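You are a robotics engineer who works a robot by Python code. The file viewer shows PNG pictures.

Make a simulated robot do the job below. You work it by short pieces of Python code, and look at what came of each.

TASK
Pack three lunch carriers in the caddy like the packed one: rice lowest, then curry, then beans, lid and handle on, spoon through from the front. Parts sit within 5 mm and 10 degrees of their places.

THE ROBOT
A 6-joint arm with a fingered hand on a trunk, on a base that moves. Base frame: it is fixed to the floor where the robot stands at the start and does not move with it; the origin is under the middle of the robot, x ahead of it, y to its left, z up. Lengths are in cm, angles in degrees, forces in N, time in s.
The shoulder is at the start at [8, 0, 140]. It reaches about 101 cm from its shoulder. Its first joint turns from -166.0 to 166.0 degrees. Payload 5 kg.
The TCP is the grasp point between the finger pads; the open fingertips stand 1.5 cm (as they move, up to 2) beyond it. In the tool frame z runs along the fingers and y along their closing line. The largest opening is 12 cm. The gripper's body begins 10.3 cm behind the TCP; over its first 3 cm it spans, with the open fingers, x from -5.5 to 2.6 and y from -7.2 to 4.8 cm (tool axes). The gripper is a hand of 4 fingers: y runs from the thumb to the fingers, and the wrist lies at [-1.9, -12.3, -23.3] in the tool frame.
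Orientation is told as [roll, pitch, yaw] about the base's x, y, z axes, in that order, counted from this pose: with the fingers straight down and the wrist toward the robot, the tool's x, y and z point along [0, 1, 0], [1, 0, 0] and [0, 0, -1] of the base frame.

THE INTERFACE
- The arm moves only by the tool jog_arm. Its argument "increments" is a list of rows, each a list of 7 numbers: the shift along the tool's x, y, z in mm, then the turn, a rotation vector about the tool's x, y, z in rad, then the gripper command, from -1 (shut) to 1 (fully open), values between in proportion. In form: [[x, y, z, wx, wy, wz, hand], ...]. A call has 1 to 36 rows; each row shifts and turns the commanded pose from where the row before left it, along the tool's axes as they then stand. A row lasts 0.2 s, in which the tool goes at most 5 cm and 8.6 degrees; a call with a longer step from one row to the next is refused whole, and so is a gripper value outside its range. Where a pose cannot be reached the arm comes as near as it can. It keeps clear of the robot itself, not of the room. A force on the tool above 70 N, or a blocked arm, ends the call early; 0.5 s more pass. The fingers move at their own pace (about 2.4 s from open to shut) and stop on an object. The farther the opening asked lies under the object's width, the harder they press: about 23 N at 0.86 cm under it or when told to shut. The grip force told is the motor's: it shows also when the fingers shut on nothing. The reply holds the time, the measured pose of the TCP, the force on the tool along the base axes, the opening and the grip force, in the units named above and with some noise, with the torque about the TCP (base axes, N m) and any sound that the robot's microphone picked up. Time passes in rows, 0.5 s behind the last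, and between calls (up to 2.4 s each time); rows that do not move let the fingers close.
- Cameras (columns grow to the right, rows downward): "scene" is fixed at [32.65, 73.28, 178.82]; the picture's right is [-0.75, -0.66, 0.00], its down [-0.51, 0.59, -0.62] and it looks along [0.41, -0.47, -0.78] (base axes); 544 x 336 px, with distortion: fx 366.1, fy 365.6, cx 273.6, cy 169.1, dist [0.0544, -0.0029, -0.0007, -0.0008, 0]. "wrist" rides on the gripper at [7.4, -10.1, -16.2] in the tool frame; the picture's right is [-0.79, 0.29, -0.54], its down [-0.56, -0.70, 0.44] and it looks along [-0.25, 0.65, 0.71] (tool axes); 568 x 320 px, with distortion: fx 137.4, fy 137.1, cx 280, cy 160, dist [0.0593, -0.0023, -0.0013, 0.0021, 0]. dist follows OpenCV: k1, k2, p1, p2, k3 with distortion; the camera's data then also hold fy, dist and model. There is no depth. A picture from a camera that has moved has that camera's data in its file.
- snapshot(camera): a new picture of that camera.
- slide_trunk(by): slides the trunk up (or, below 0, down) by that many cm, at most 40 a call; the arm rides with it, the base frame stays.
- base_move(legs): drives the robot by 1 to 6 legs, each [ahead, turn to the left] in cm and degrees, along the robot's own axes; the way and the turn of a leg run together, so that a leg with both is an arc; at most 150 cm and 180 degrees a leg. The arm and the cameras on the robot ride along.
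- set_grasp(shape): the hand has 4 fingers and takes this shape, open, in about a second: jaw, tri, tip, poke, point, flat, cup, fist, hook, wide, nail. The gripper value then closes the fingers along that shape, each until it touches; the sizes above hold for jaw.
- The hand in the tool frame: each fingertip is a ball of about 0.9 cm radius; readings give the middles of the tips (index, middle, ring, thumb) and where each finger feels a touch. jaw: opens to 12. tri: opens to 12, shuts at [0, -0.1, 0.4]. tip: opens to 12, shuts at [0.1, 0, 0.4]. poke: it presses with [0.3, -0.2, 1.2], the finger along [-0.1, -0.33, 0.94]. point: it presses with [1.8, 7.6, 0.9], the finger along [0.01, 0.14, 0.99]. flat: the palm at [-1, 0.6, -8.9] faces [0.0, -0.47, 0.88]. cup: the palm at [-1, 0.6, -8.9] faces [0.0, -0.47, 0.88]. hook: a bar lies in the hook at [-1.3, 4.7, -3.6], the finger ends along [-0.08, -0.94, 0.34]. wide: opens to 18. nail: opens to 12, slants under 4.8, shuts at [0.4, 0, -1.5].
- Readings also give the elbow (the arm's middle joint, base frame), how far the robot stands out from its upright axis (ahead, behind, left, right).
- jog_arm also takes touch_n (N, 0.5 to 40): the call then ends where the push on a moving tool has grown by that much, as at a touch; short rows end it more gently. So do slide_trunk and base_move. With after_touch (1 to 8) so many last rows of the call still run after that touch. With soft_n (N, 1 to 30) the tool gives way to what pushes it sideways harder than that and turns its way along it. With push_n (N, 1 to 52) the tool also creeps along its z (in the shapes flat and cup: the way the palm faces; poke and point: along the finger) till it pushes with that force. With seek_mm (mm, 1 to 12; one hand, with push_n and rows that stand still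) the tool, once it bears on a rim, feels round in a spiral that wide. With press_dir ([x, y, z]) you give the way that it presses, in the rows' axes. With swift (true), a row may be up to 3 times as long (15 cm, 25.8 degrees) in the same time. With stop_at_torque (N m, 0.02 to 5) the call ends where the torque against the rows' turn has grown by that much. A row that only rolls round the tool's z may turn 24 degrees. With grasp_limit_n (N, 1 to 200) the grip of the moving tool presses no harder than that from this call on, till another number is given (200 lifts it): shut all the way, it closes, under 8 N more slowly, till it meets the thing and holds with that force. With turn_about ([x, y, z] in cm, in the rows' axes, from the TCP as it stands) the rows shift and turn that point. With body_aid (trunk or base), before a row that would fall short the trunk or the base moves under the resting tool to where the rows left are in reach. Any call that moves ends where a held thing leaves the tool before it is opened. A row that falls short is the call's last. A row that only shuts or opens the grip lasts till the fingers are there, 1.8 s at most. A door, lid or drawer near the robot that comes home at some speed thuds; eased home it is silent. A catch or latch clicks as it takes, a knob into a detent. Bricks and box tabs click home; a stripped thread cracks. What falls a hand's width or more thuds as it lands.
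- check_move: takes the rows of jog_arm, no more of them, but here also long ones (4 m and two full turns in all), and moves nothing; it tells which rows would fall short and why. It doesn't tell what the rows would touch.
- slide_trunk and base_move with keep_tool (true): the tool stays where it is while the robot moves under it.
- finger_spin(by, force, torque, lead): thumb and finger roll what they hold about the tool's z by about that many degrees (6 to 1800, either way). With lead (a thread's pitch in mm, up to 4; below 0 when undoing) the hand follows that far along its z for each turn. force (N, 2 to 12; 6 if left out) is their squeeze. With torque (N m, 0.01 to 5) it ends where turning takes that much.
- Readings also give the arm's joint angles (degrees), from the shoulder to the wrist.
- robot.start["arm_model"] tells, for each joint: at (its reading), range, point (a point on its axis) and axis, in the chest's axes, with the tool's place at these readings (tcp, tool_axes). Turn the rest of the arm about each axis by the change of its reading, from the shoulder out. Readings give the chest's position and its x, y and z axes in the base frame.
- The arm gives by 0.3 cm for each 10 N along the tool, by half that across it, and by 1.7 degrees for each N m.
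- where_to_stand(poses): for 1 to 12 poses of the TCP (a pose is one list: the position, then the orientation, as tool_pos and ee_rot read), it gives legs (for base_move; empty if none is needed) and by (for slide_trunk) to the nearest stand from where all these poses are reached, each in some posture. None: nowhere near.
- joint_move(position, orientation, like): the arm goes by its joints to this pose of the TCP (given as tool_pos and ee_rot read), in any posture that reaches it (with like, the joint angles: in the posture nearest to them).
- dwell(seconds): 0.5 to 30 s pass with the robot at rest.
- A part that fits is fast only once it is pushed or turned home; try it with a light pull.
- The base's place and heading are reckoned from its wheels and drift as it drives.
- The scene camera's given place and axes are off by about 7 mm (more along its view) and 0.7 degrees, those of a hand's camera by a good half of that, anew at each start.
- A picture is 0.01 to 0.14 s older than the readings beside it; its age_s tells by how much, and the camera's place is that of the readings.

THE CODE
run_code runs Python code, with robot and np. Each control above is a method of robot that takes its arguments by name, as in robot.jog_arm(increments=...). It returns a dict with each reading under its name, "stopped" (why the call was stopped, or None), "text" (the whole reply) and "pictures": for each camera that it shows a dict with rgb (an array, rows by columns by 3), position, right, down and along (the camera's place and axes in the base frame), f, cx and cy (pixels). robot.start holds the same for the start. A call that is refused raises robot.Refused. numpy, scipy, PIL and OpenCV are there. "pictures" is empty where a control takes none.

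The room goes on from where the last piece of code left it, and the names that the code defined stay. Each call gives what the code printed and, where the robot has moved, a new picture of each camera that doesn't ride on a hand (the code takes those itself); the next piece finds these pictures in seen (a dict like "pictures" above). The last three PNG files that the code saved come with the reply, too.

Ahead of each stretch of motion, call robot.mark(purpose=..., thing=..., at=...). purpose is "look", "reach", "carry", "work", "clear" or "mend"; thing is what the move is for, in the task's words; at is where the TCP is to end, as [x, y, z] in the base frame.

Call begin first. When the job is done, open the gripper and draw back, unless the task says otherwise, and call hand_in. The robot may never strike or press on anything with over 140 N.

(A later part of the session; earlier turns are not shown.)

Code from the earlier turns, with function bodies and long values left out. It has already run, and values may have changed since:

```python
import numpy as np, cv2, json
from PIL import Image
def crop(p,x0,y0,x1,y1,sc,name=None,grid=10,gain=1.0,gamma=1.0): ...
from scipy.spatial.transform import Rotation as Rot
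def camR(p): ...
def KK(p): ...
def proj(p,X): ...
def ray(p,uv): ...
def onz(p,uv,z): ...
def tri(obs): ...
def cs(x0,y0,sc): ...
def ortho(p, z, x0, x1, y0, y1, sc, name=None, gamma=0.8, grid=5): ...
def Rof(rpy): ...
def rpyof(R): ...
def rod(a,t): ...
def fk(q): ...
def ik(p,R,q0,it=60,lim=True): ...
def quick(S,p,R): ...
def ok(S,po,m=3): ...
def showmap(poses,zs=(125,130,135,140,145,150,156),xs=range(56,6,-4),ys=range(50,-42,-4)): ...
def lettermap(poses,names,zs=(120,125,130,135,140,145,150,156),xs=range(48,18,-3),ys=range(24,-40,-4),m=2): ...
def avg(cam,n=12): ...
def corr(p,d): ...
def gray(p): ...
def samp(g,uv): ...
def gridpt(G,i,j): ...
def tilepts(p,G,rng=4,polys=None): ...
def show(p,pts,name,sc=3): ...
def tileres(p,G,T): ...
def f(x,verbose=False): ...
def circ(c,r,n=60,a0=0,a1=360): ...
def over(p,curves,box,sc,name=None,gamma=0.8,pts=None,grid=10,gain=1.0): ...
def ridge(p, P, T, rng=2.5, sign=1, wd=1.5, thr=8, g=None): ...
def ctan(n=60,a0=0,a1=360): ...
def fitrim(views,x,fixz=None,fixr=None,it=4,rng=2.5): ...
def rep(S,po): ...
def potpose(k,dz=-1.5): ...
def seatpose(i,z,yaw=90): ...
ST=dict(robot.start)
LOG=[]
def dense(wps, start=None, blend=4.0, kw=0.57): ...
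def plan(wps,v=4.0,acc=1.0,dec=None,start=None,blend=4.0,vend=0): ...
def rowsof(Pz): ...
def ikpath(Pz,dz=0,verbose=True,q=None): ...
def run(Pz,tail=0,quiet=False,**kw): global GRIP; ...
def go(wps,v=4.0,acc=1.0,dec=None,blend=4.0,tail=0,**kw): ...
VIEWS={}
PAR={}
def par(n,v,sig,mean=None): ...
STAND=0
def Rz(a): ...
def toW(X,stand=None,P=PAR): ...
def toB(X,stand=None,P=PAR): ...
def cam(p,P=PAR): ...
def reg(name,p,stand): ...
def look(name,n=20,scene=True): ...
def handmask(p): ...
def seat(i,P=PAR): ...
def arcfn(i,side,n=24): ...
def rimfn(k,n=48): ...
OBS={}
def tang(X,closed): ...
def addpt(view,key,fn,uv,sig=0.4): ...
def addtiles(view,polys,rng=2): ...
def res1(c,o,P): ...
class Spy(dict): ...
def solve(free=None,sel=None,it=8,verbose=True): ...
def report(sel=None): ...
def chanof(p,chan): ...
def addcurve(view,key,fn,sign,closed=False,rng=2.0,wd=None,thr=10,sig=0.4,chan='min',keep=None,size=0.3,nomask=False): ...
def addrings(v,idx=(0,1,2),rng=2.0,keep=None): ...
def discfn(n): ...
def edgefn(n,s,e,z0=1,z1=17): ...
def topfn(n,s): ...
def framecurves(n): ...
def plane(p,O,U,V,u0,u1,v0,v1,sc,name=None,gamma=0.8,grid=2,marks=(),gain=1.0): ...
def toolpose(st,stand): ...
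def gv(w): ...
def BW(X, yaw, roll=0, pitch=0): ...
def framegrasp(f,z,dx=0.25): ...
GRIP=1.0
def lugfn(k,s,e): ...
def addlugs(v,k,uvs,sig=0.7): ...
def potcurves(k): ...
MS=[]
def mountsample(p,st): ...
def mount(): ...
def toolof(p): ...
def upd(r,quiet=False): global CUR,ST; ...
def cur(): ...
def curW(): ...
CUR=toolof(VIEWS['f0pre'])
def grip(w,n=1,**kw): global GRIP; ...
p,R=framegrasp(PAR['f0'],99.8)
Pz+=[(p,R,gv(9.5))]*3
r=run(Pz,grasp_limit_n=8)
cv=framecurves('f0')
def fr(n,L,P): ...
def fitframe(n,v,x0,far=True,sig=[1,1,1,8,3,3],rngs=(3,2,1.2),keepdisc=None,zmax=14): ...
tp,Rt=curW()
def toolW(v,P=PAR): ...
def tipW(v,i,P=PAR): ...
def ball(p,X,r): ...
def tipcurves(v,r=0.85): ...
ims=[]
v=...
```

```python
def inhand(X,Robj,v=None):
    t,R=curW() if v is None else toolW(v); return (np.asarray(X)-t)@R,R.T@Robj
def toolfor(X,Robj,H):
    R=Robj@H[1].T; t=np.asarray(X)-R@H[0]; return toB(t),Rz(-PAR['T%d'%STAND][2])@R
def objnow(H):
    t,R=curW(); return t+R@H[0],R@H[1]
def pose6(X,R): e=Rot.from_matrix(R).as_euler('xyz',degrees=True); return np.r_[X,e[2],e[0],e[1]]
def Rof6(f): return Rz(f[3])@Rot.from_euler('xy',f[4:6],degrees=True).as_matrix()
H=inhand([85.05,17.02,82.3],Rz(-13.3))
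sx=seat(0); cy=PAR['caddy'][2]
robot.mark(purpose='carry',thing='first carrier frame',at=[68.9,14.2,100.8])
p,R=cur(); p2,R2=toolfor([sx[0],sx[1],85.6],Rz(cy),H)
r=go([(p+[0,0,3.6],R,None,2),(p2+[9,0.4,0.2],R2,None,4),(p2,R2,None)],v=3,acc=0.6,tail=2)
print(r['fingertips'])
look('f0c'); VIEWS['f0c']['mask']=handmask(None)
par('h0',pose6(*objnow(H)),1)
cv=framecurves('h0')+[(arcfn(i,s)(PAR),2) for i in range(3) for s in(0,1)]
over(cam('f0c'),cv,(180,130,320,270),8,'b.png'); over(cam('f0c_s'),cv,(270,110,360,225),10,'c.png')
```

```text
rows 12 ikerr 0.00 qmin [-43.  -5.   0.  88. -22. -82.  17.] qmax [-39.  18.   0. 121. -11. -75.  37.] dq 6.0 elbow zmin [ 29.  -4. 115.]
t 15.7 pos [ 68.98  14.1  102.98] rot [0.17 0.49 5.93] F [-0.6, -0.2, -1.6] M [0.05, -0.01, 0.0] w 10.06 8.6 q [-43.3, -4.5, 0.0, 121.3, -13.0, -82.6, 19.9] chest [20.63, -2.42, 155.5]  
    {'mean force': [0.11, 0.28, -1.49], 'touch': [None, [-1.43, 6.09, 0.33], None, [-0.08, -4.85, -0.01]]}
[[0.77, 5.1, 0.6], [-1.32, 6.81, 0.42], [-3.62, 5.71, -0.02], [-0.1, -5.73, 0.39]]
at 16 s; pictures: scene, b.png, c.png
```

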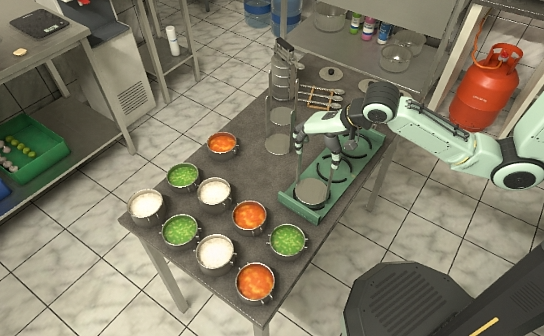

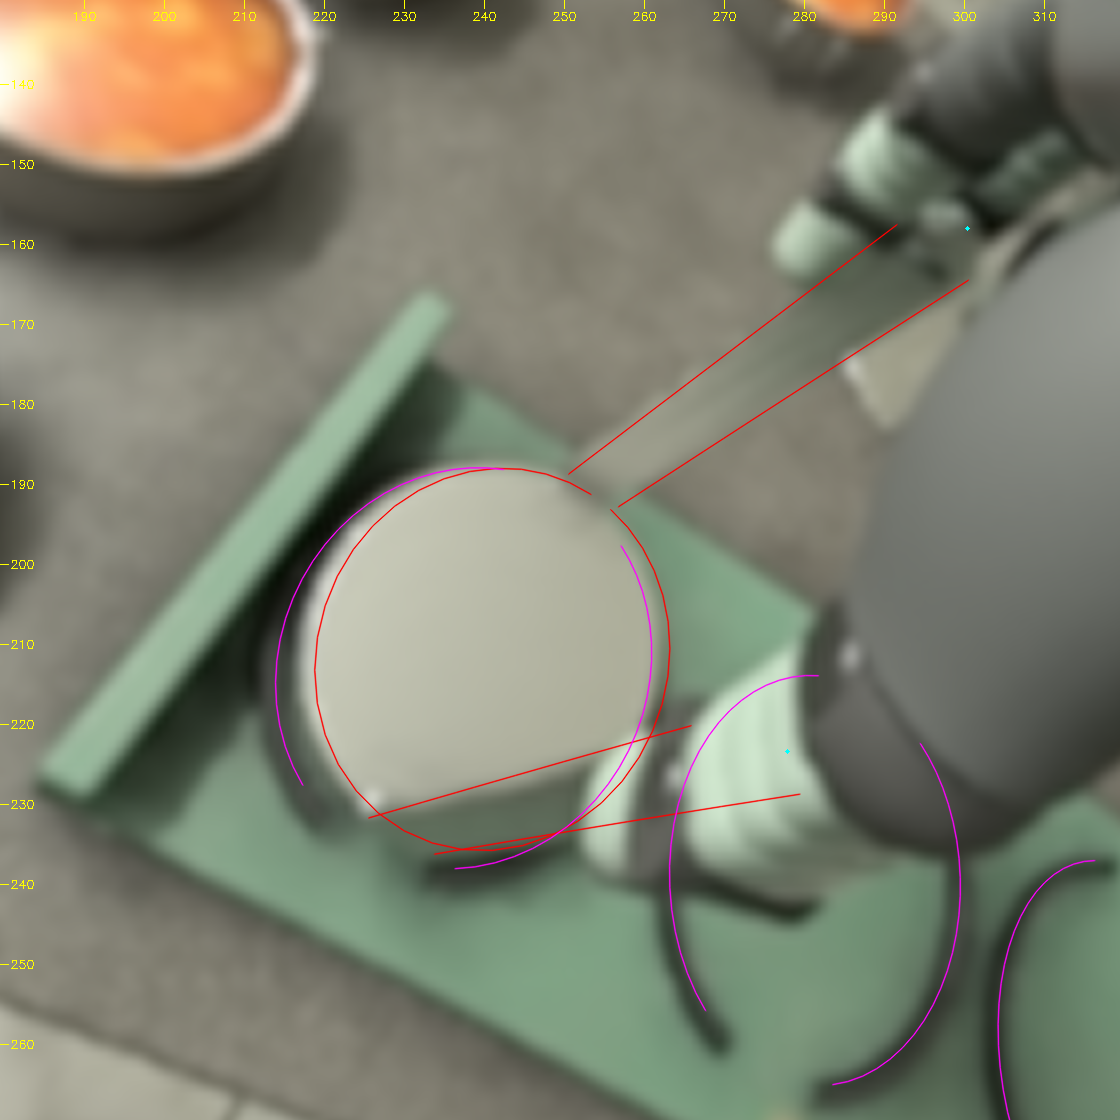

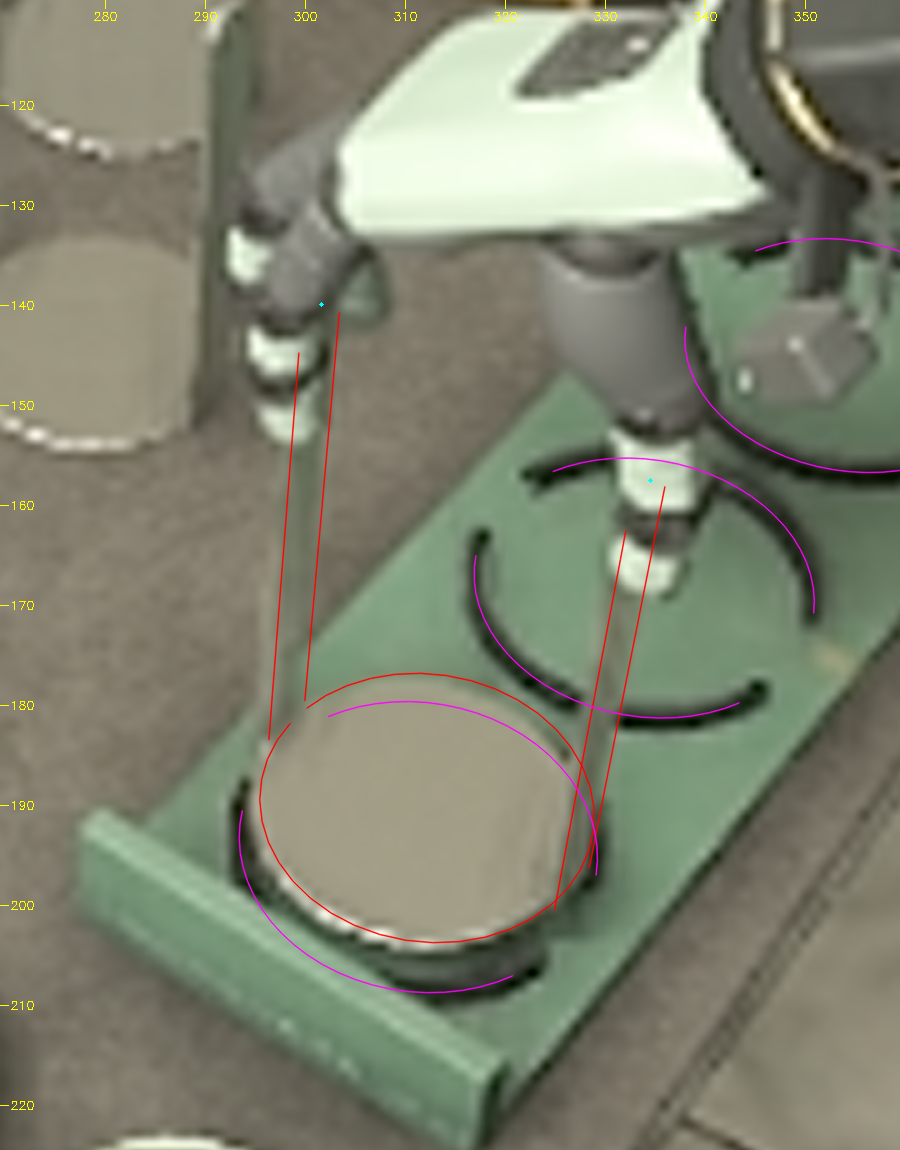

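```python
def nothand(p,r=2):
    rgb=np.asarray(p['rgb'],np.float32); m=(rgb[...,1]>185)&(rgb[...,1]-rgb[...,0]>10)&(rgb[...,1]-rgb[...,2]>8)
    m=cv2.dilate(m.astype(np.uint8),np.ones((2*r+1,2*r+1),np.uint8))
    return lambda X,U: m[np.clip(np.round(U[:,1]),0,m.shape[0]-1).astype(int),np.clip(np.round(U[:,0]),0,m.shape[1]-1).astype(int)]==0
def fitframe(n,v,x0,sig=[1,1,1,8,1,1],rngs=(2.5,1.5,1.2),zmax=12):
    par(n,x0,sig)
    for rng in rngs:
        for vv in(v,v+'_s'):
            addcurve(vv,n+'disc',discfn(n),0,True,rng=rng,chan='r')
            for s in(-1,1):
                for e in(-1,1): addcurve(vv,n+'e%d%d'%(s,e),edgefn(n,s,e,1,zmax),0,rng=min(rng,1.5),thr=6,chan='r',sig=0.6,keep=nothand(VIEWS[vv]) if vv[-2:]=='_s' else None)
        solve([n],lambda k:k[0] in(v,v+'_s') and k[1].startswith(n),verbose=False)
    print(n,PAR[n])
def drop(f):
    for k in [k for k in OBS if f(k)]: del OBS[k]
drop(lambda k:k[1].startswith('h0'))
v='f0c'; addrings(v,(1,2))
for k in('r2','b3','c3','c2','r1','b2'): addcurve(v,k,rimfn(k),1,True,size=.2,sig=0.5)
solve(verbose=['dW','v_f0c','caddy','T0'])
fitframe('h0',v,pose6(*objnow(H)))
print('seat',seat(0),PAR['caddy'][2])
cv=framecurves('h0')+[(arcfn(i,s)(PAR),2) for i in range(3) for s in(0,1)]
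over(cam('f0c'),cv,(180,130,320,270),8,'b.png'); over(cam('f0c_s'),cv,(270,110,360,225),10,'c.png')
drop(lambda k:k[1].startswith('h0'))
```

```text
T0 [-0.29  0.46  0.39] +- [0.09 0.09 0.11]
caddy [69.7   0.56  3.76] +- [0.18 0.19 0.14]
dW [0.11 0.14 0.33 0.22 0.3  0.11] +- [0.16 0.17 0.17 0.07 0.07 0.08]
v_f0c [ 0.03  0.01  0.07  0.05 -0.12  0.02] +- [0.04 0.04 0.03 0.06 0.07 0.06]
h0 [68.77 14.32 85.82  4.42  1.23 -0.13]
seat [68.81 14.06  0.  ] 3.7555319674475633
at 16 s; pictures: b.png, c.png
```

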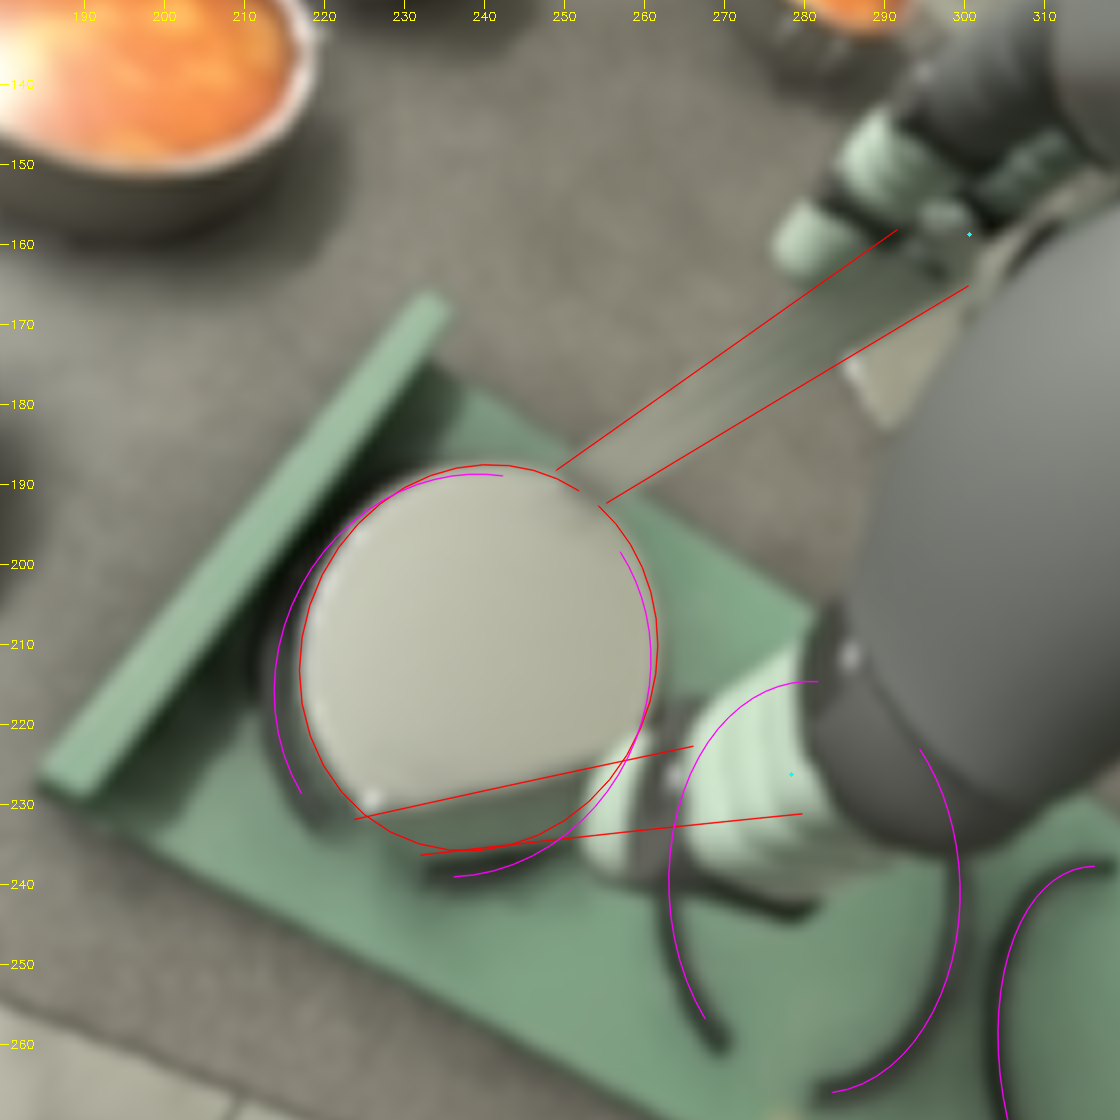

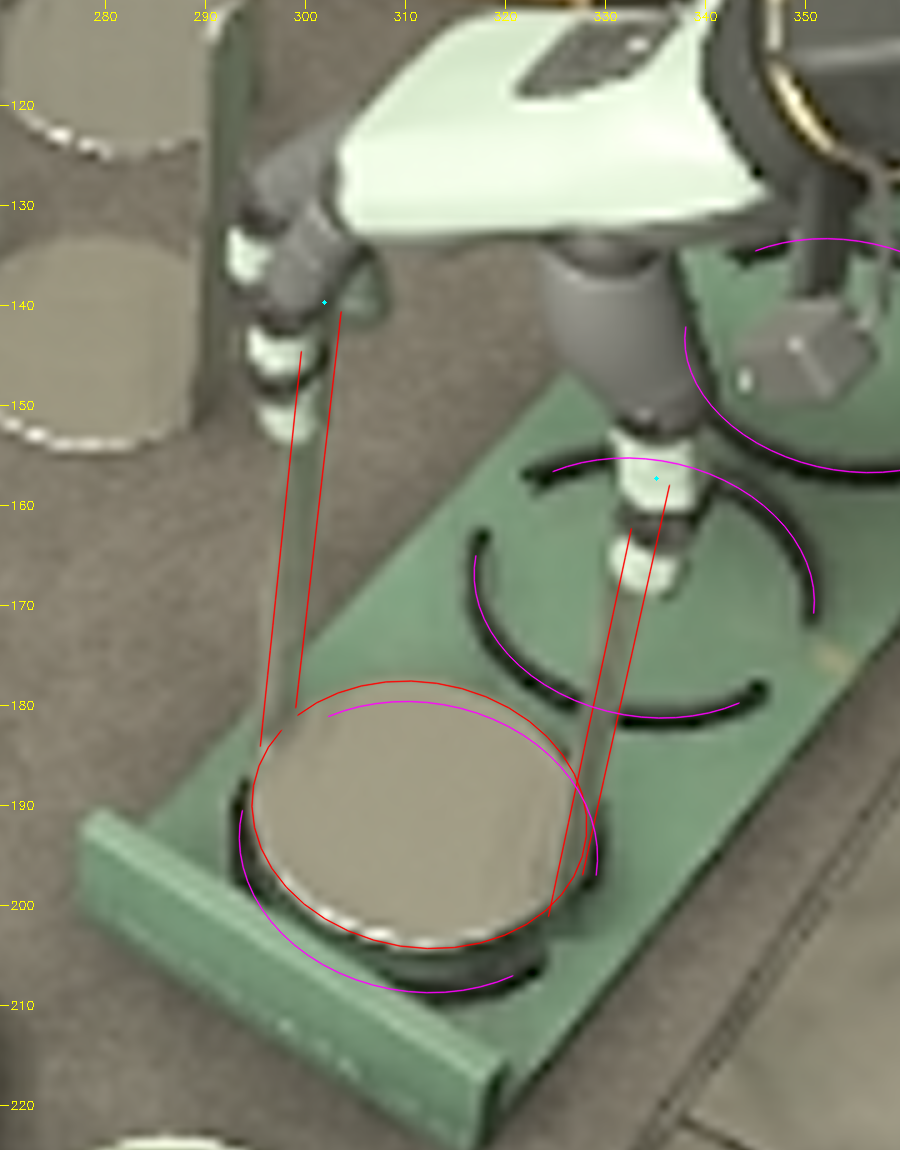

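```python
def lin(p0,R0_,p1,R1,n,g=None):
    g=GRIP if g is None else g; rv=Rot.from_matrix(R1@R0_.T).as_rotvec()
    return [(p0+(p1-p0)*t,Rot.from_rotvec(rv*t).as_matrix()@R0_,g) for t in np.linspace(0,1,n+1)]
def lower(p,R,fast,slow,step=0.15,touch=3,fstep=0.45,**kw):
    # to (p,R), then straight down: 'fast' cm briskly, 'slow' cm in short rows, until a touch
    p0,Rc=cur(); n=max(1,int(np.ceil(np.linalg.norm(p-p0)/fstep)))
    Pz=lin(p0,Rc,p,R,n)
    if fast>0: Pz+=lin(p,R,p-[0,0,fast],R,int(np.ceil(fast/fstep)))[1:]
    Pz+=lin(p-[0,0,fast],R,p-[0,0,fast+slow],R,int(np.ceil(slow/step)))[1:]
    return run(Pz,touch_n=touch,**kw)
f=PAR['h0']; H=inhand(f[:3],Rz(f[3]))
p,R=toolfor([*seat(0)[:2],85.0],Rz(PAR['caddy'][2]),H)
r=lower(p,R,0.6,1.3)
print(objnow(H)[0])
look('f0d')
par('h0',pose6(*objnow(H)),1)
cv=framecurves('h0')+[(arcfn(i,s)(PAR),2) for i in range(3) for s in(0,1)]
over(cam('f0d'),[],(180,130,320,270),8,'b.png'); over(cam('f0d_s'),cv,(270,110,360,225),10,'c.png')
```

```text
t 18.4 pos [ 69.02  13.78 101.09] rot [0.12 0.61 5.45] F [-0.2, 0.2, 0.5] M [-0.03, 0.03, -0.05] w 10.15 8.5 q [-43.0, -5.5, 0.0, 118.9, -13.3, -79.3, 21.0] chest [20.59, -2.42, 155.5] STOP stopped in row 11: the force on the tool changed by as much as was asked; the commanded pose now lies on the row's line, as far along as the tool got
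    {'touch': [None, [-1.45, 6.15, 0.48], None, [0.12, -4.9, 0.06]], 'stopped in row 11': "the force on the tool changed by as much as was asked; the commanded pose now lies on the row's line, as far along as the tool got"}
[68.77 13.98 83.92]
at 18 s; pictures: scene, b.png, c.png
```

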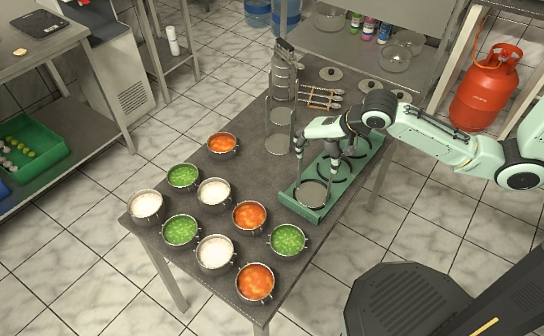

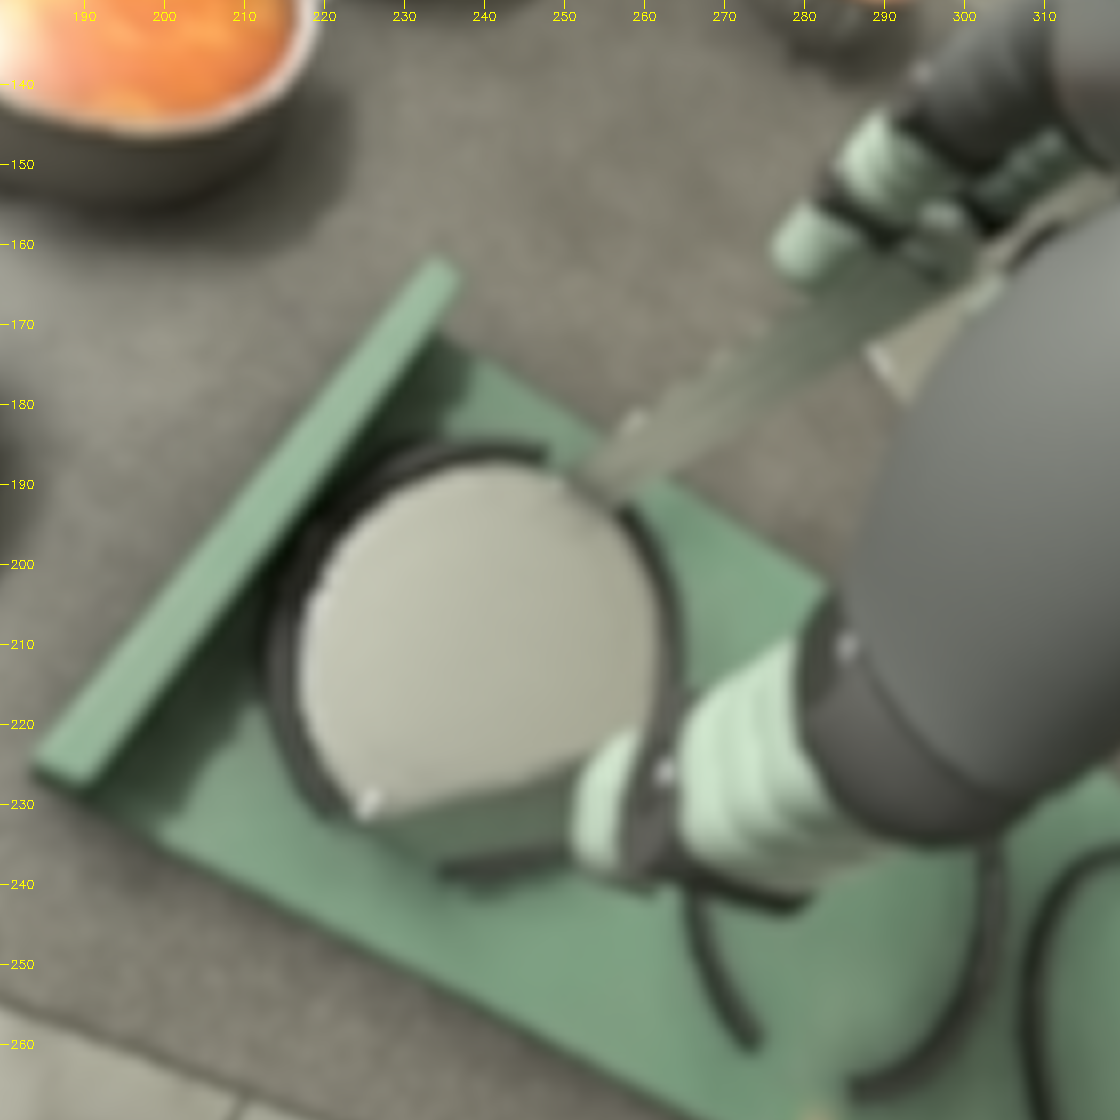

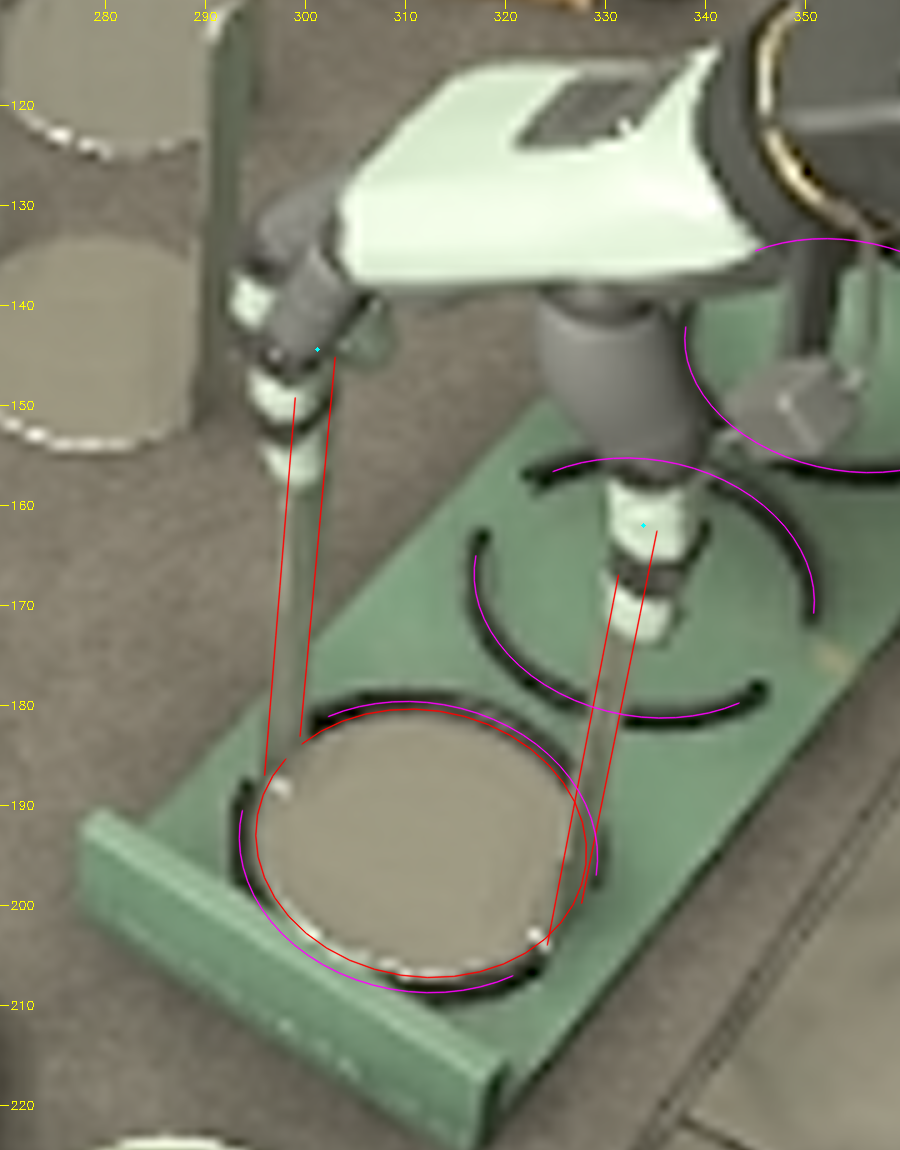

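```python
def framegrasp(f,z):
    yaw=f[2]-3.6
    return BW(np.r_[f[:2],z]-Rz(yaw)@[0.2,0.39,0],yaw)
robot.mark(purpose='clear',thing='first carrier frame',at=[69,13.8,106])
grip(13.6,1)
robot.mark(purpose='reach',thing='second carrier frame',at=[91.8,2.7,99.8])
p0,Rc=cur(); p,R=framegrasp(PAR['f1'],99.8)
r=go([(np.r_[p0[:2],107.3],Rc,None,2.5),(np.r_[p[:2],107],R,None,3),(p+[0,0,3.5],R,None)],v=4,acc=0.9)
look('f1pre'); VIEWS['f1pre']['mask']=VIEWS['f0pre']['mask']
v='f1pre'; addrings(v,(1,2))
for k in('r2','b3','c3','c2','r3','b2'): addcurve(v,k,rimfn(k),1,True,size=.2,sig=0.5)
par('zs',[83.85],0.5); par('g0',[*seat(0)[:2],PAR['caddy'][2]],[.3,.3,4])
def addframe(v,n,rng=1.5,zmax=16,ss=(-1,1),disc=True):
    if disc: addcurve(v,n+'disc',discfn(n),0,True,rng=rng,chan='r')
    for s in ss:
        for e in(-1,1): addcurve(v,n+'e%d%d'%(s,e),edgefn(n,s,e,1,zmax),0,rng=rng,thr=6,chan='r',sig=0.6,keep=nothand(VIEWS[v]))
addframe(v,'f1',ss=()); addframe(v+'_s','g0',ss=()); addframe(v,'g0',ss=())
solve(verbose=['dW','v_f1pre','caddy','T0','f1','g0','zs','zt'])
cv=framecurves('f1')+framecurves('g0')
over(cam(v),cv,(100,110,360,320),5,'b.png'); over(cam(v+'_s'),cv,(250,80,360,225),8,'c.png')
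print(framegrasp(PAR['f1'],99.8)[0])
```

```text
t 20.1 pos [ 69.05  13.79 101.07] rot [0.11 0.56 5.46] F [0.1, 0.0, 0.4] M [0.01, 0.0, 0.02] w 13.83 0.0 q [-43.0, -5.6, 0.0, 118.9, -13.3, -79.2, 21.0] chest [20.62, -2.43, 155.51]  
    {'mean force': [-0.09, 0.23, -0.17]}
rows 13 ikerr 0.00 qmin [-43.  -6.   0.  89. -13. -89.   8.] qmax [-21.  21.   0. 125.  -6. -73.  21.] dq 6.0 elbow zmin [ 28.  -5. 115.]
t 23.2 pos [ 91.86   2.56 103.45] rot [-0.08 -0.29 -3.04] F [0.1, 1.4, 0.8] M [-0.01, -0.01, 0.0] w 13.65 0.0 q [-21.6, 20.8, 0.0, 89.0, -6.0, -73.0, 9.3] chest [20.63, -2.43, 155.51]  
T0 [-0.28  0.46  0.39] +- [0.08 0.09 0.11]
caddy [69.7   0.56  3.75] +- [0.16 0.16 0.13]
dW [0.11 0.15 0.33 0.22 0.3  0.1 ] +- [0.15 0.15 0.16 0.07 0.06 0.07]
f1 [91.82  3.33  1.09] +- [0.16 0.19 0.32]
g0 [68.84 14.07  3.75] +- [0.18 0.2  4.  ]
v_f1pre [ 0.    0.   -0.04  0.01 -0.01 -0.02] +- [0.04 0.04 0.04 0.07 0.08 0.06]
zs [83.68] +- [0.3]
zt [82.31] +- [0.15]
code12:13: RuntimeWarning: invalid value encountered in cast
  else: cv2.polylines(o,[np.round(uv*16).astype(np.int32)],False,col,1,cv2.LINE_AA,4)
[91.91  2.34 99.8 ]
at 23 s; pictures: scene, b.png, c.png
```

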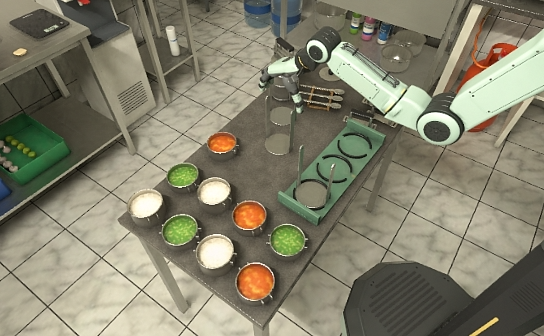

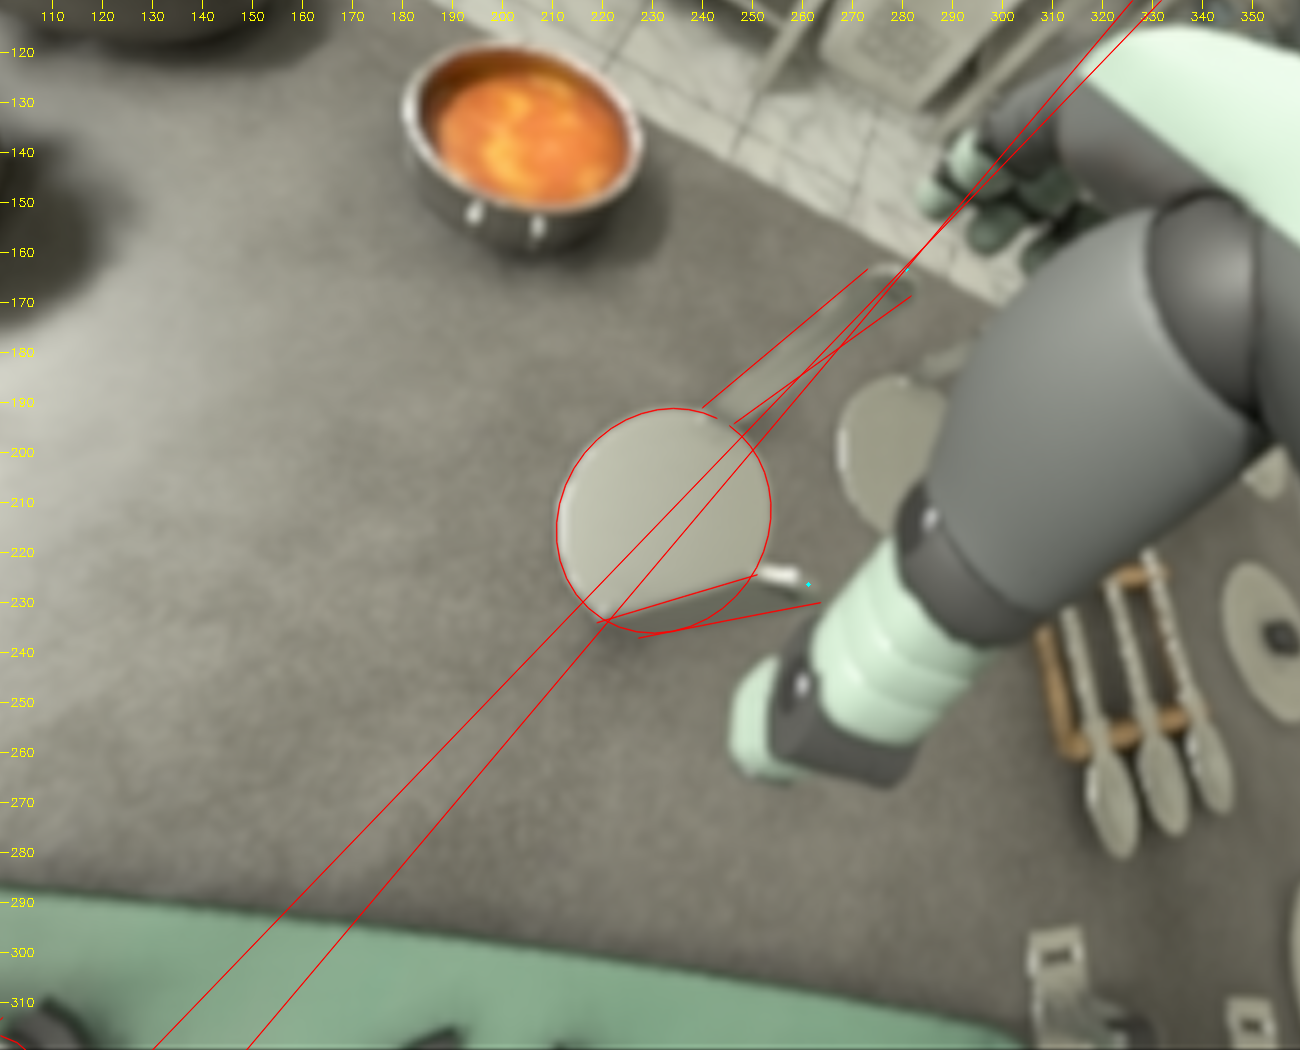

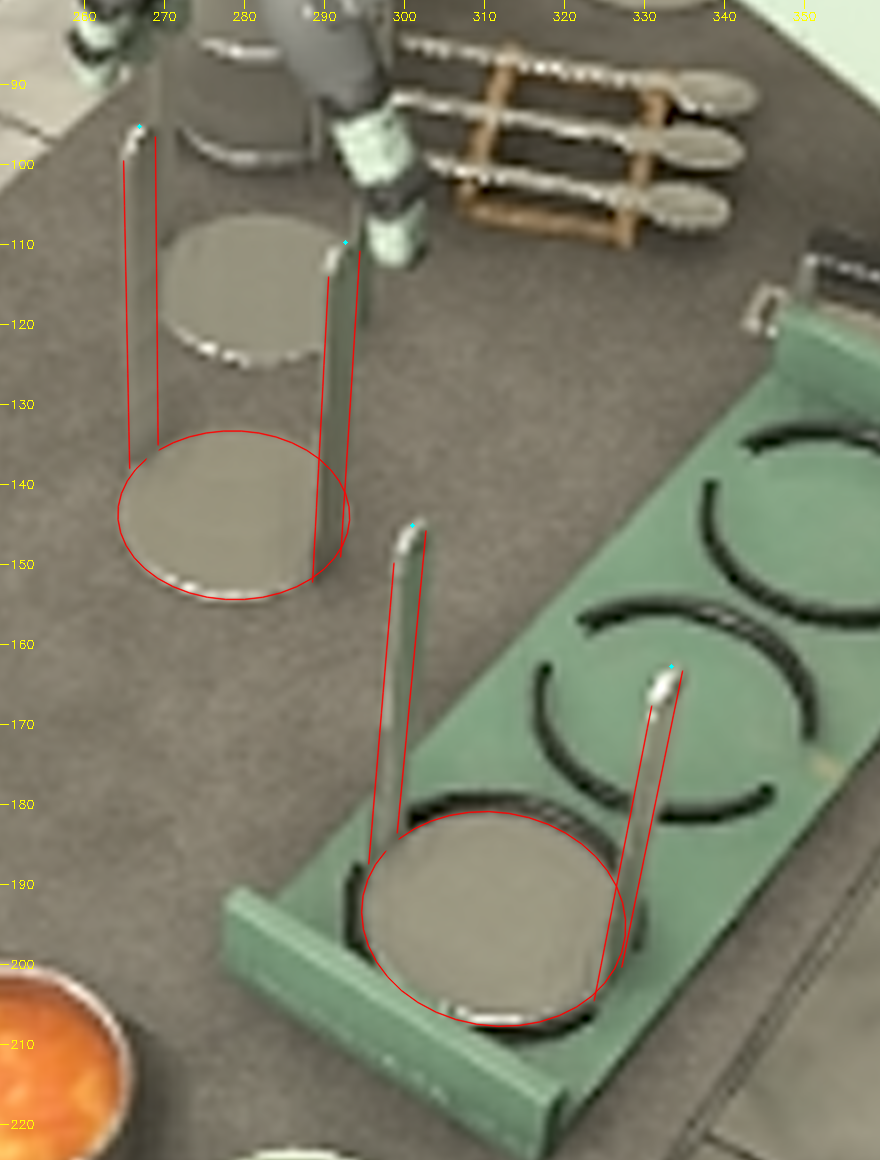

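```python
_over=over
def over(p,curves,*a,**k):
    cs_=[]
    for cv in curves:
        X=cv[0] if isinstance(cv,tuple) else cv; c=(X-p['position'])@camR(p).T
        if (c[:,2]>0.25*np.linalg.norm(c,axis=1)).all(): cs_.append(cv)
    return _over(p,cs_,*a,**k)
def pickframe(n):
    p,R=framegrasp(PAR[n],99.9)
    Pz=plan([(p,R,gv(13.2))],v=2,acc=0.6); Pz+=[(p,R,gv(9.7))]*3
    r=run(Pz,grasp_limit_n=8); print(r['fingertips']); return r
def carryframe(n,i,via):
    H=inhand([*PAR[n][:2],PAR['zt'][0]],Rz(PAR[n][2])); print('H',H[0])
    p,R=cur(); p2,R2=toolfor([*seat(i)[:2],85.5],Rz(PAR['caddy'][2]),H)
    robot.mark(purpose='carry',thing='carrier frame',at=(p2-[0,0,1.8]).round(1).tolist())
    r=go([(p+[0,0,3.5],R,None,2),(p2+via,R2,None,4),(p2,R2,None)],v=3,acc=0.6,tail=1)
    v=n+'c'; look(v); VIEWS[v]['mask']=handmask(None); addrings(v,[j for j in range(3) if j>i])
    for k in('r2','b3','c3','c2','b1'): addcurve(v,k,rimfn(k),1,True,size=.2,sig=0.5)
    solve(['v_'+v]); fitframe('h0',v,pose6(*objnow(H))); print('seat',seat(i),PAR['caddy'][2])
    cv=framecurves('h0')+[(arcfn(j,s)(PAR),2) for j in range(3) for s in(0,1)]
    u=np.round(proj(cam(v+'_s'),seat(i)+[0,0,92])[0]).astype(int)
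    over(cam(v),cv,(180,130,320,270),8,'b.png'); over(cam(v+'_s'),cv,(u[0]-45,u[1]-55,u[0]+45,u[1]+45),10,'c.png')
    drop(lambda k:k[1].startswith('h0'))
r=pickframe('f1')
assert r['touch'][3] is not None and (r['touch'][0] is not None or r['touch'][1] is not None)
carryframe('f1',1,np.array([8,0.6,0.2]))
```

```text
t 26.1 pos [91.86  2.23 99.84] rot [ 0.31  0.26 -3.1 ] F [-0.9, 1.1, 1.5] M [-0.01, 0.14, -0.04] w 10.86 7.5 q [-21.1, 20.1, 0.0, 84.2, -5.6, -68.0, 9.5] chest [20.61, -2.43, 155.51]  
    {'mean force': [0.0, 0.49, 0.49], 'touch': [[0.57, 5.51, -0.47], [-1.4, 5.48, 0.59], None, [-0.01, -5.55, -1.28]]}
[[0.79, 6.2, 0.46], [-1.55, 6.24, 0.48], [-3.62, 5.55, 0.02], [0.01, -6.58, 0.32]]
H [ 0.41  0.32 17.54]
rows 14 ikerr 0.01 qmin [-21.  -9.   0.  84.  -6. -80.   4.] qmax [-19.  20.   0. 126.  -3. -68.  10.] dq 5.0 elbow zmin [ 28.  -5. 115.]
t 29.2 pos [ 69.7   -0.5  102.92] rot [ 0.09 -0.13  0.01] F [0.6, -0.4, -1.6] M [0.0, 0.01, -0.01] w 10.78 7.6 q [-19.3, -9.8, 0.0, 126.0, -2.5, -79.1, 3.8] chest [20.63, -2.43, 155.5]  
    {'touch': [[0.57, 5.46, -0.04], [-1.41, 5.47, 0.46], None, [-0.12, -5.43, -1.3]]}
v_f1c [ 0.01 -0.03 -0.01  0.01 -0.06 -0.  ] +- [0.03 0.03 0.03 0.05 0.05 0.04]
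h0 [69.32  0.46 85.23  5.94  0.51  0.7 ]
seat [69.7   0.56  0.  ] 3.7526966304605986
at 29 s; pictures: scene, b.png, c.png
```

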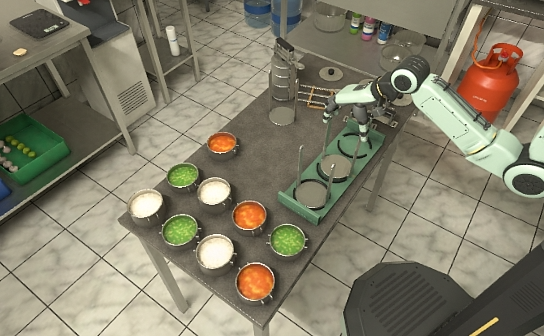

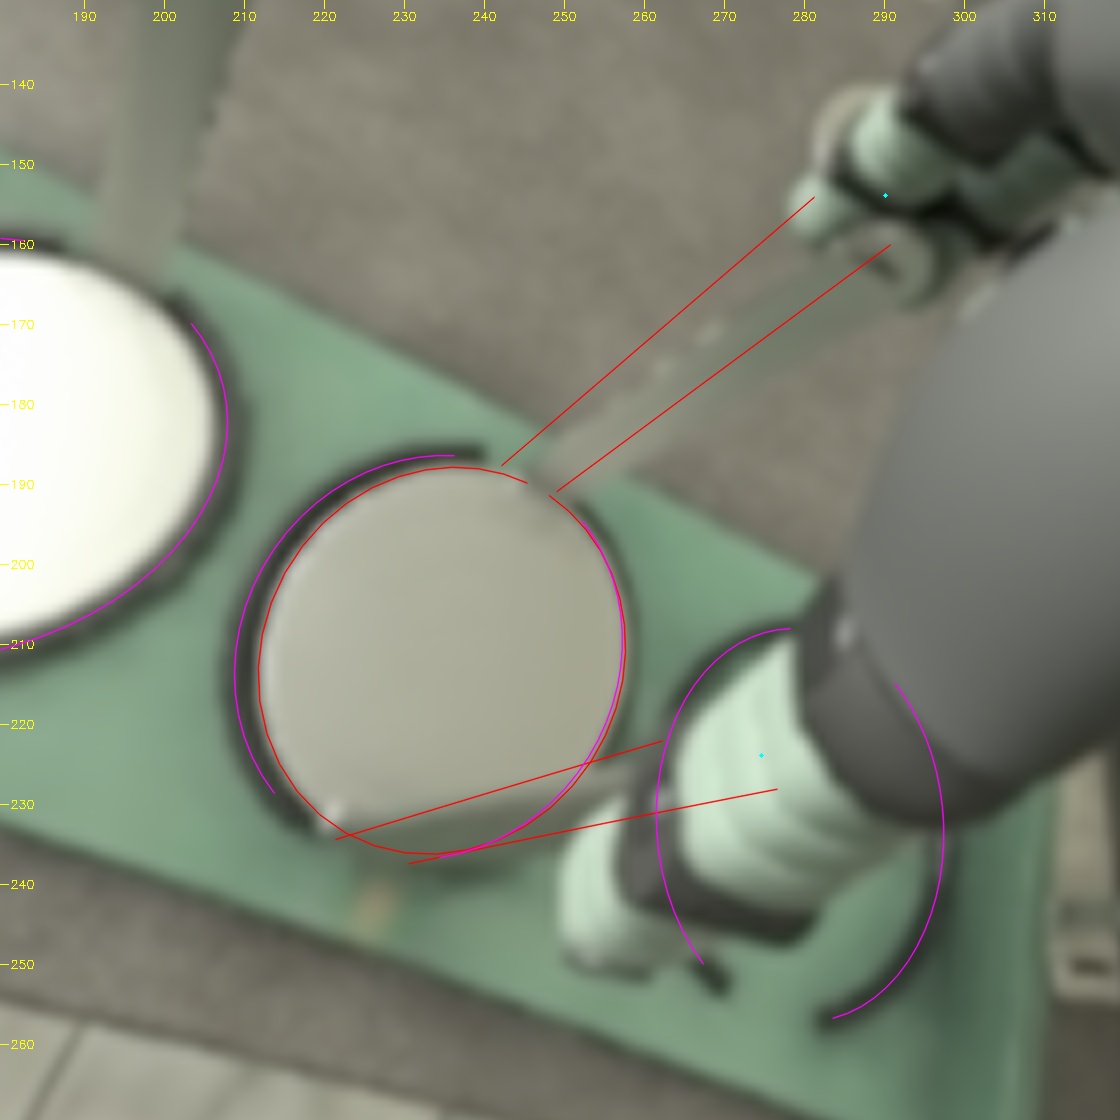

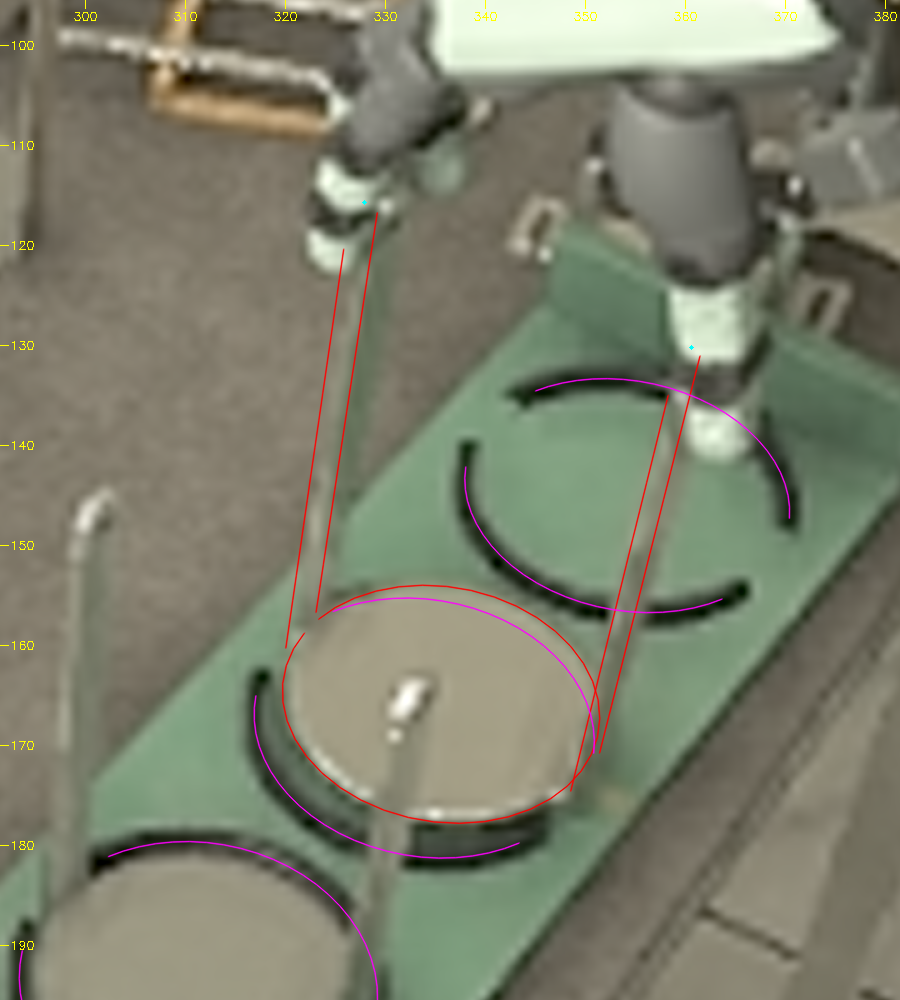

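```python
def showframe(v,i):
    cv=framecurves('h0')+[(arcfn(j,s)(PAR),2) for j in range(3) for s in(0,1)]
    u=np.round(proj(cam(v+'_s'),seat(i)+[0,0,92])[0]).astype(int)
    over(cam(v),cv,(180,130,320,270),8,'b.png'); over(cam(v+'_s'),cv,(u[0]-45,u[1]-55,u[0]+45,u[1]+45),10,'c.png')
    drop(lambda k:k[1].startswith('h0'))
fitframe('h0','f1c',[69.32,0.46,85.23,-1.0,1.3,0],rngs=(1.5,1.2,1.2)); showframe('f1c',1)
tp,Rt=curW(); print([ (topfn('h0',s)(PAR)[0]-tp)@Rt for s in(-1,1)])
```

```text
h0 [69.25  0.44 85.29  0.12  1.9  -1.08]
[array([-0.12, -5.9 , -1.4 ]), array([-0.17,  4.85, -1.58])]
at 29 s; pictures: b.png, c.png
```

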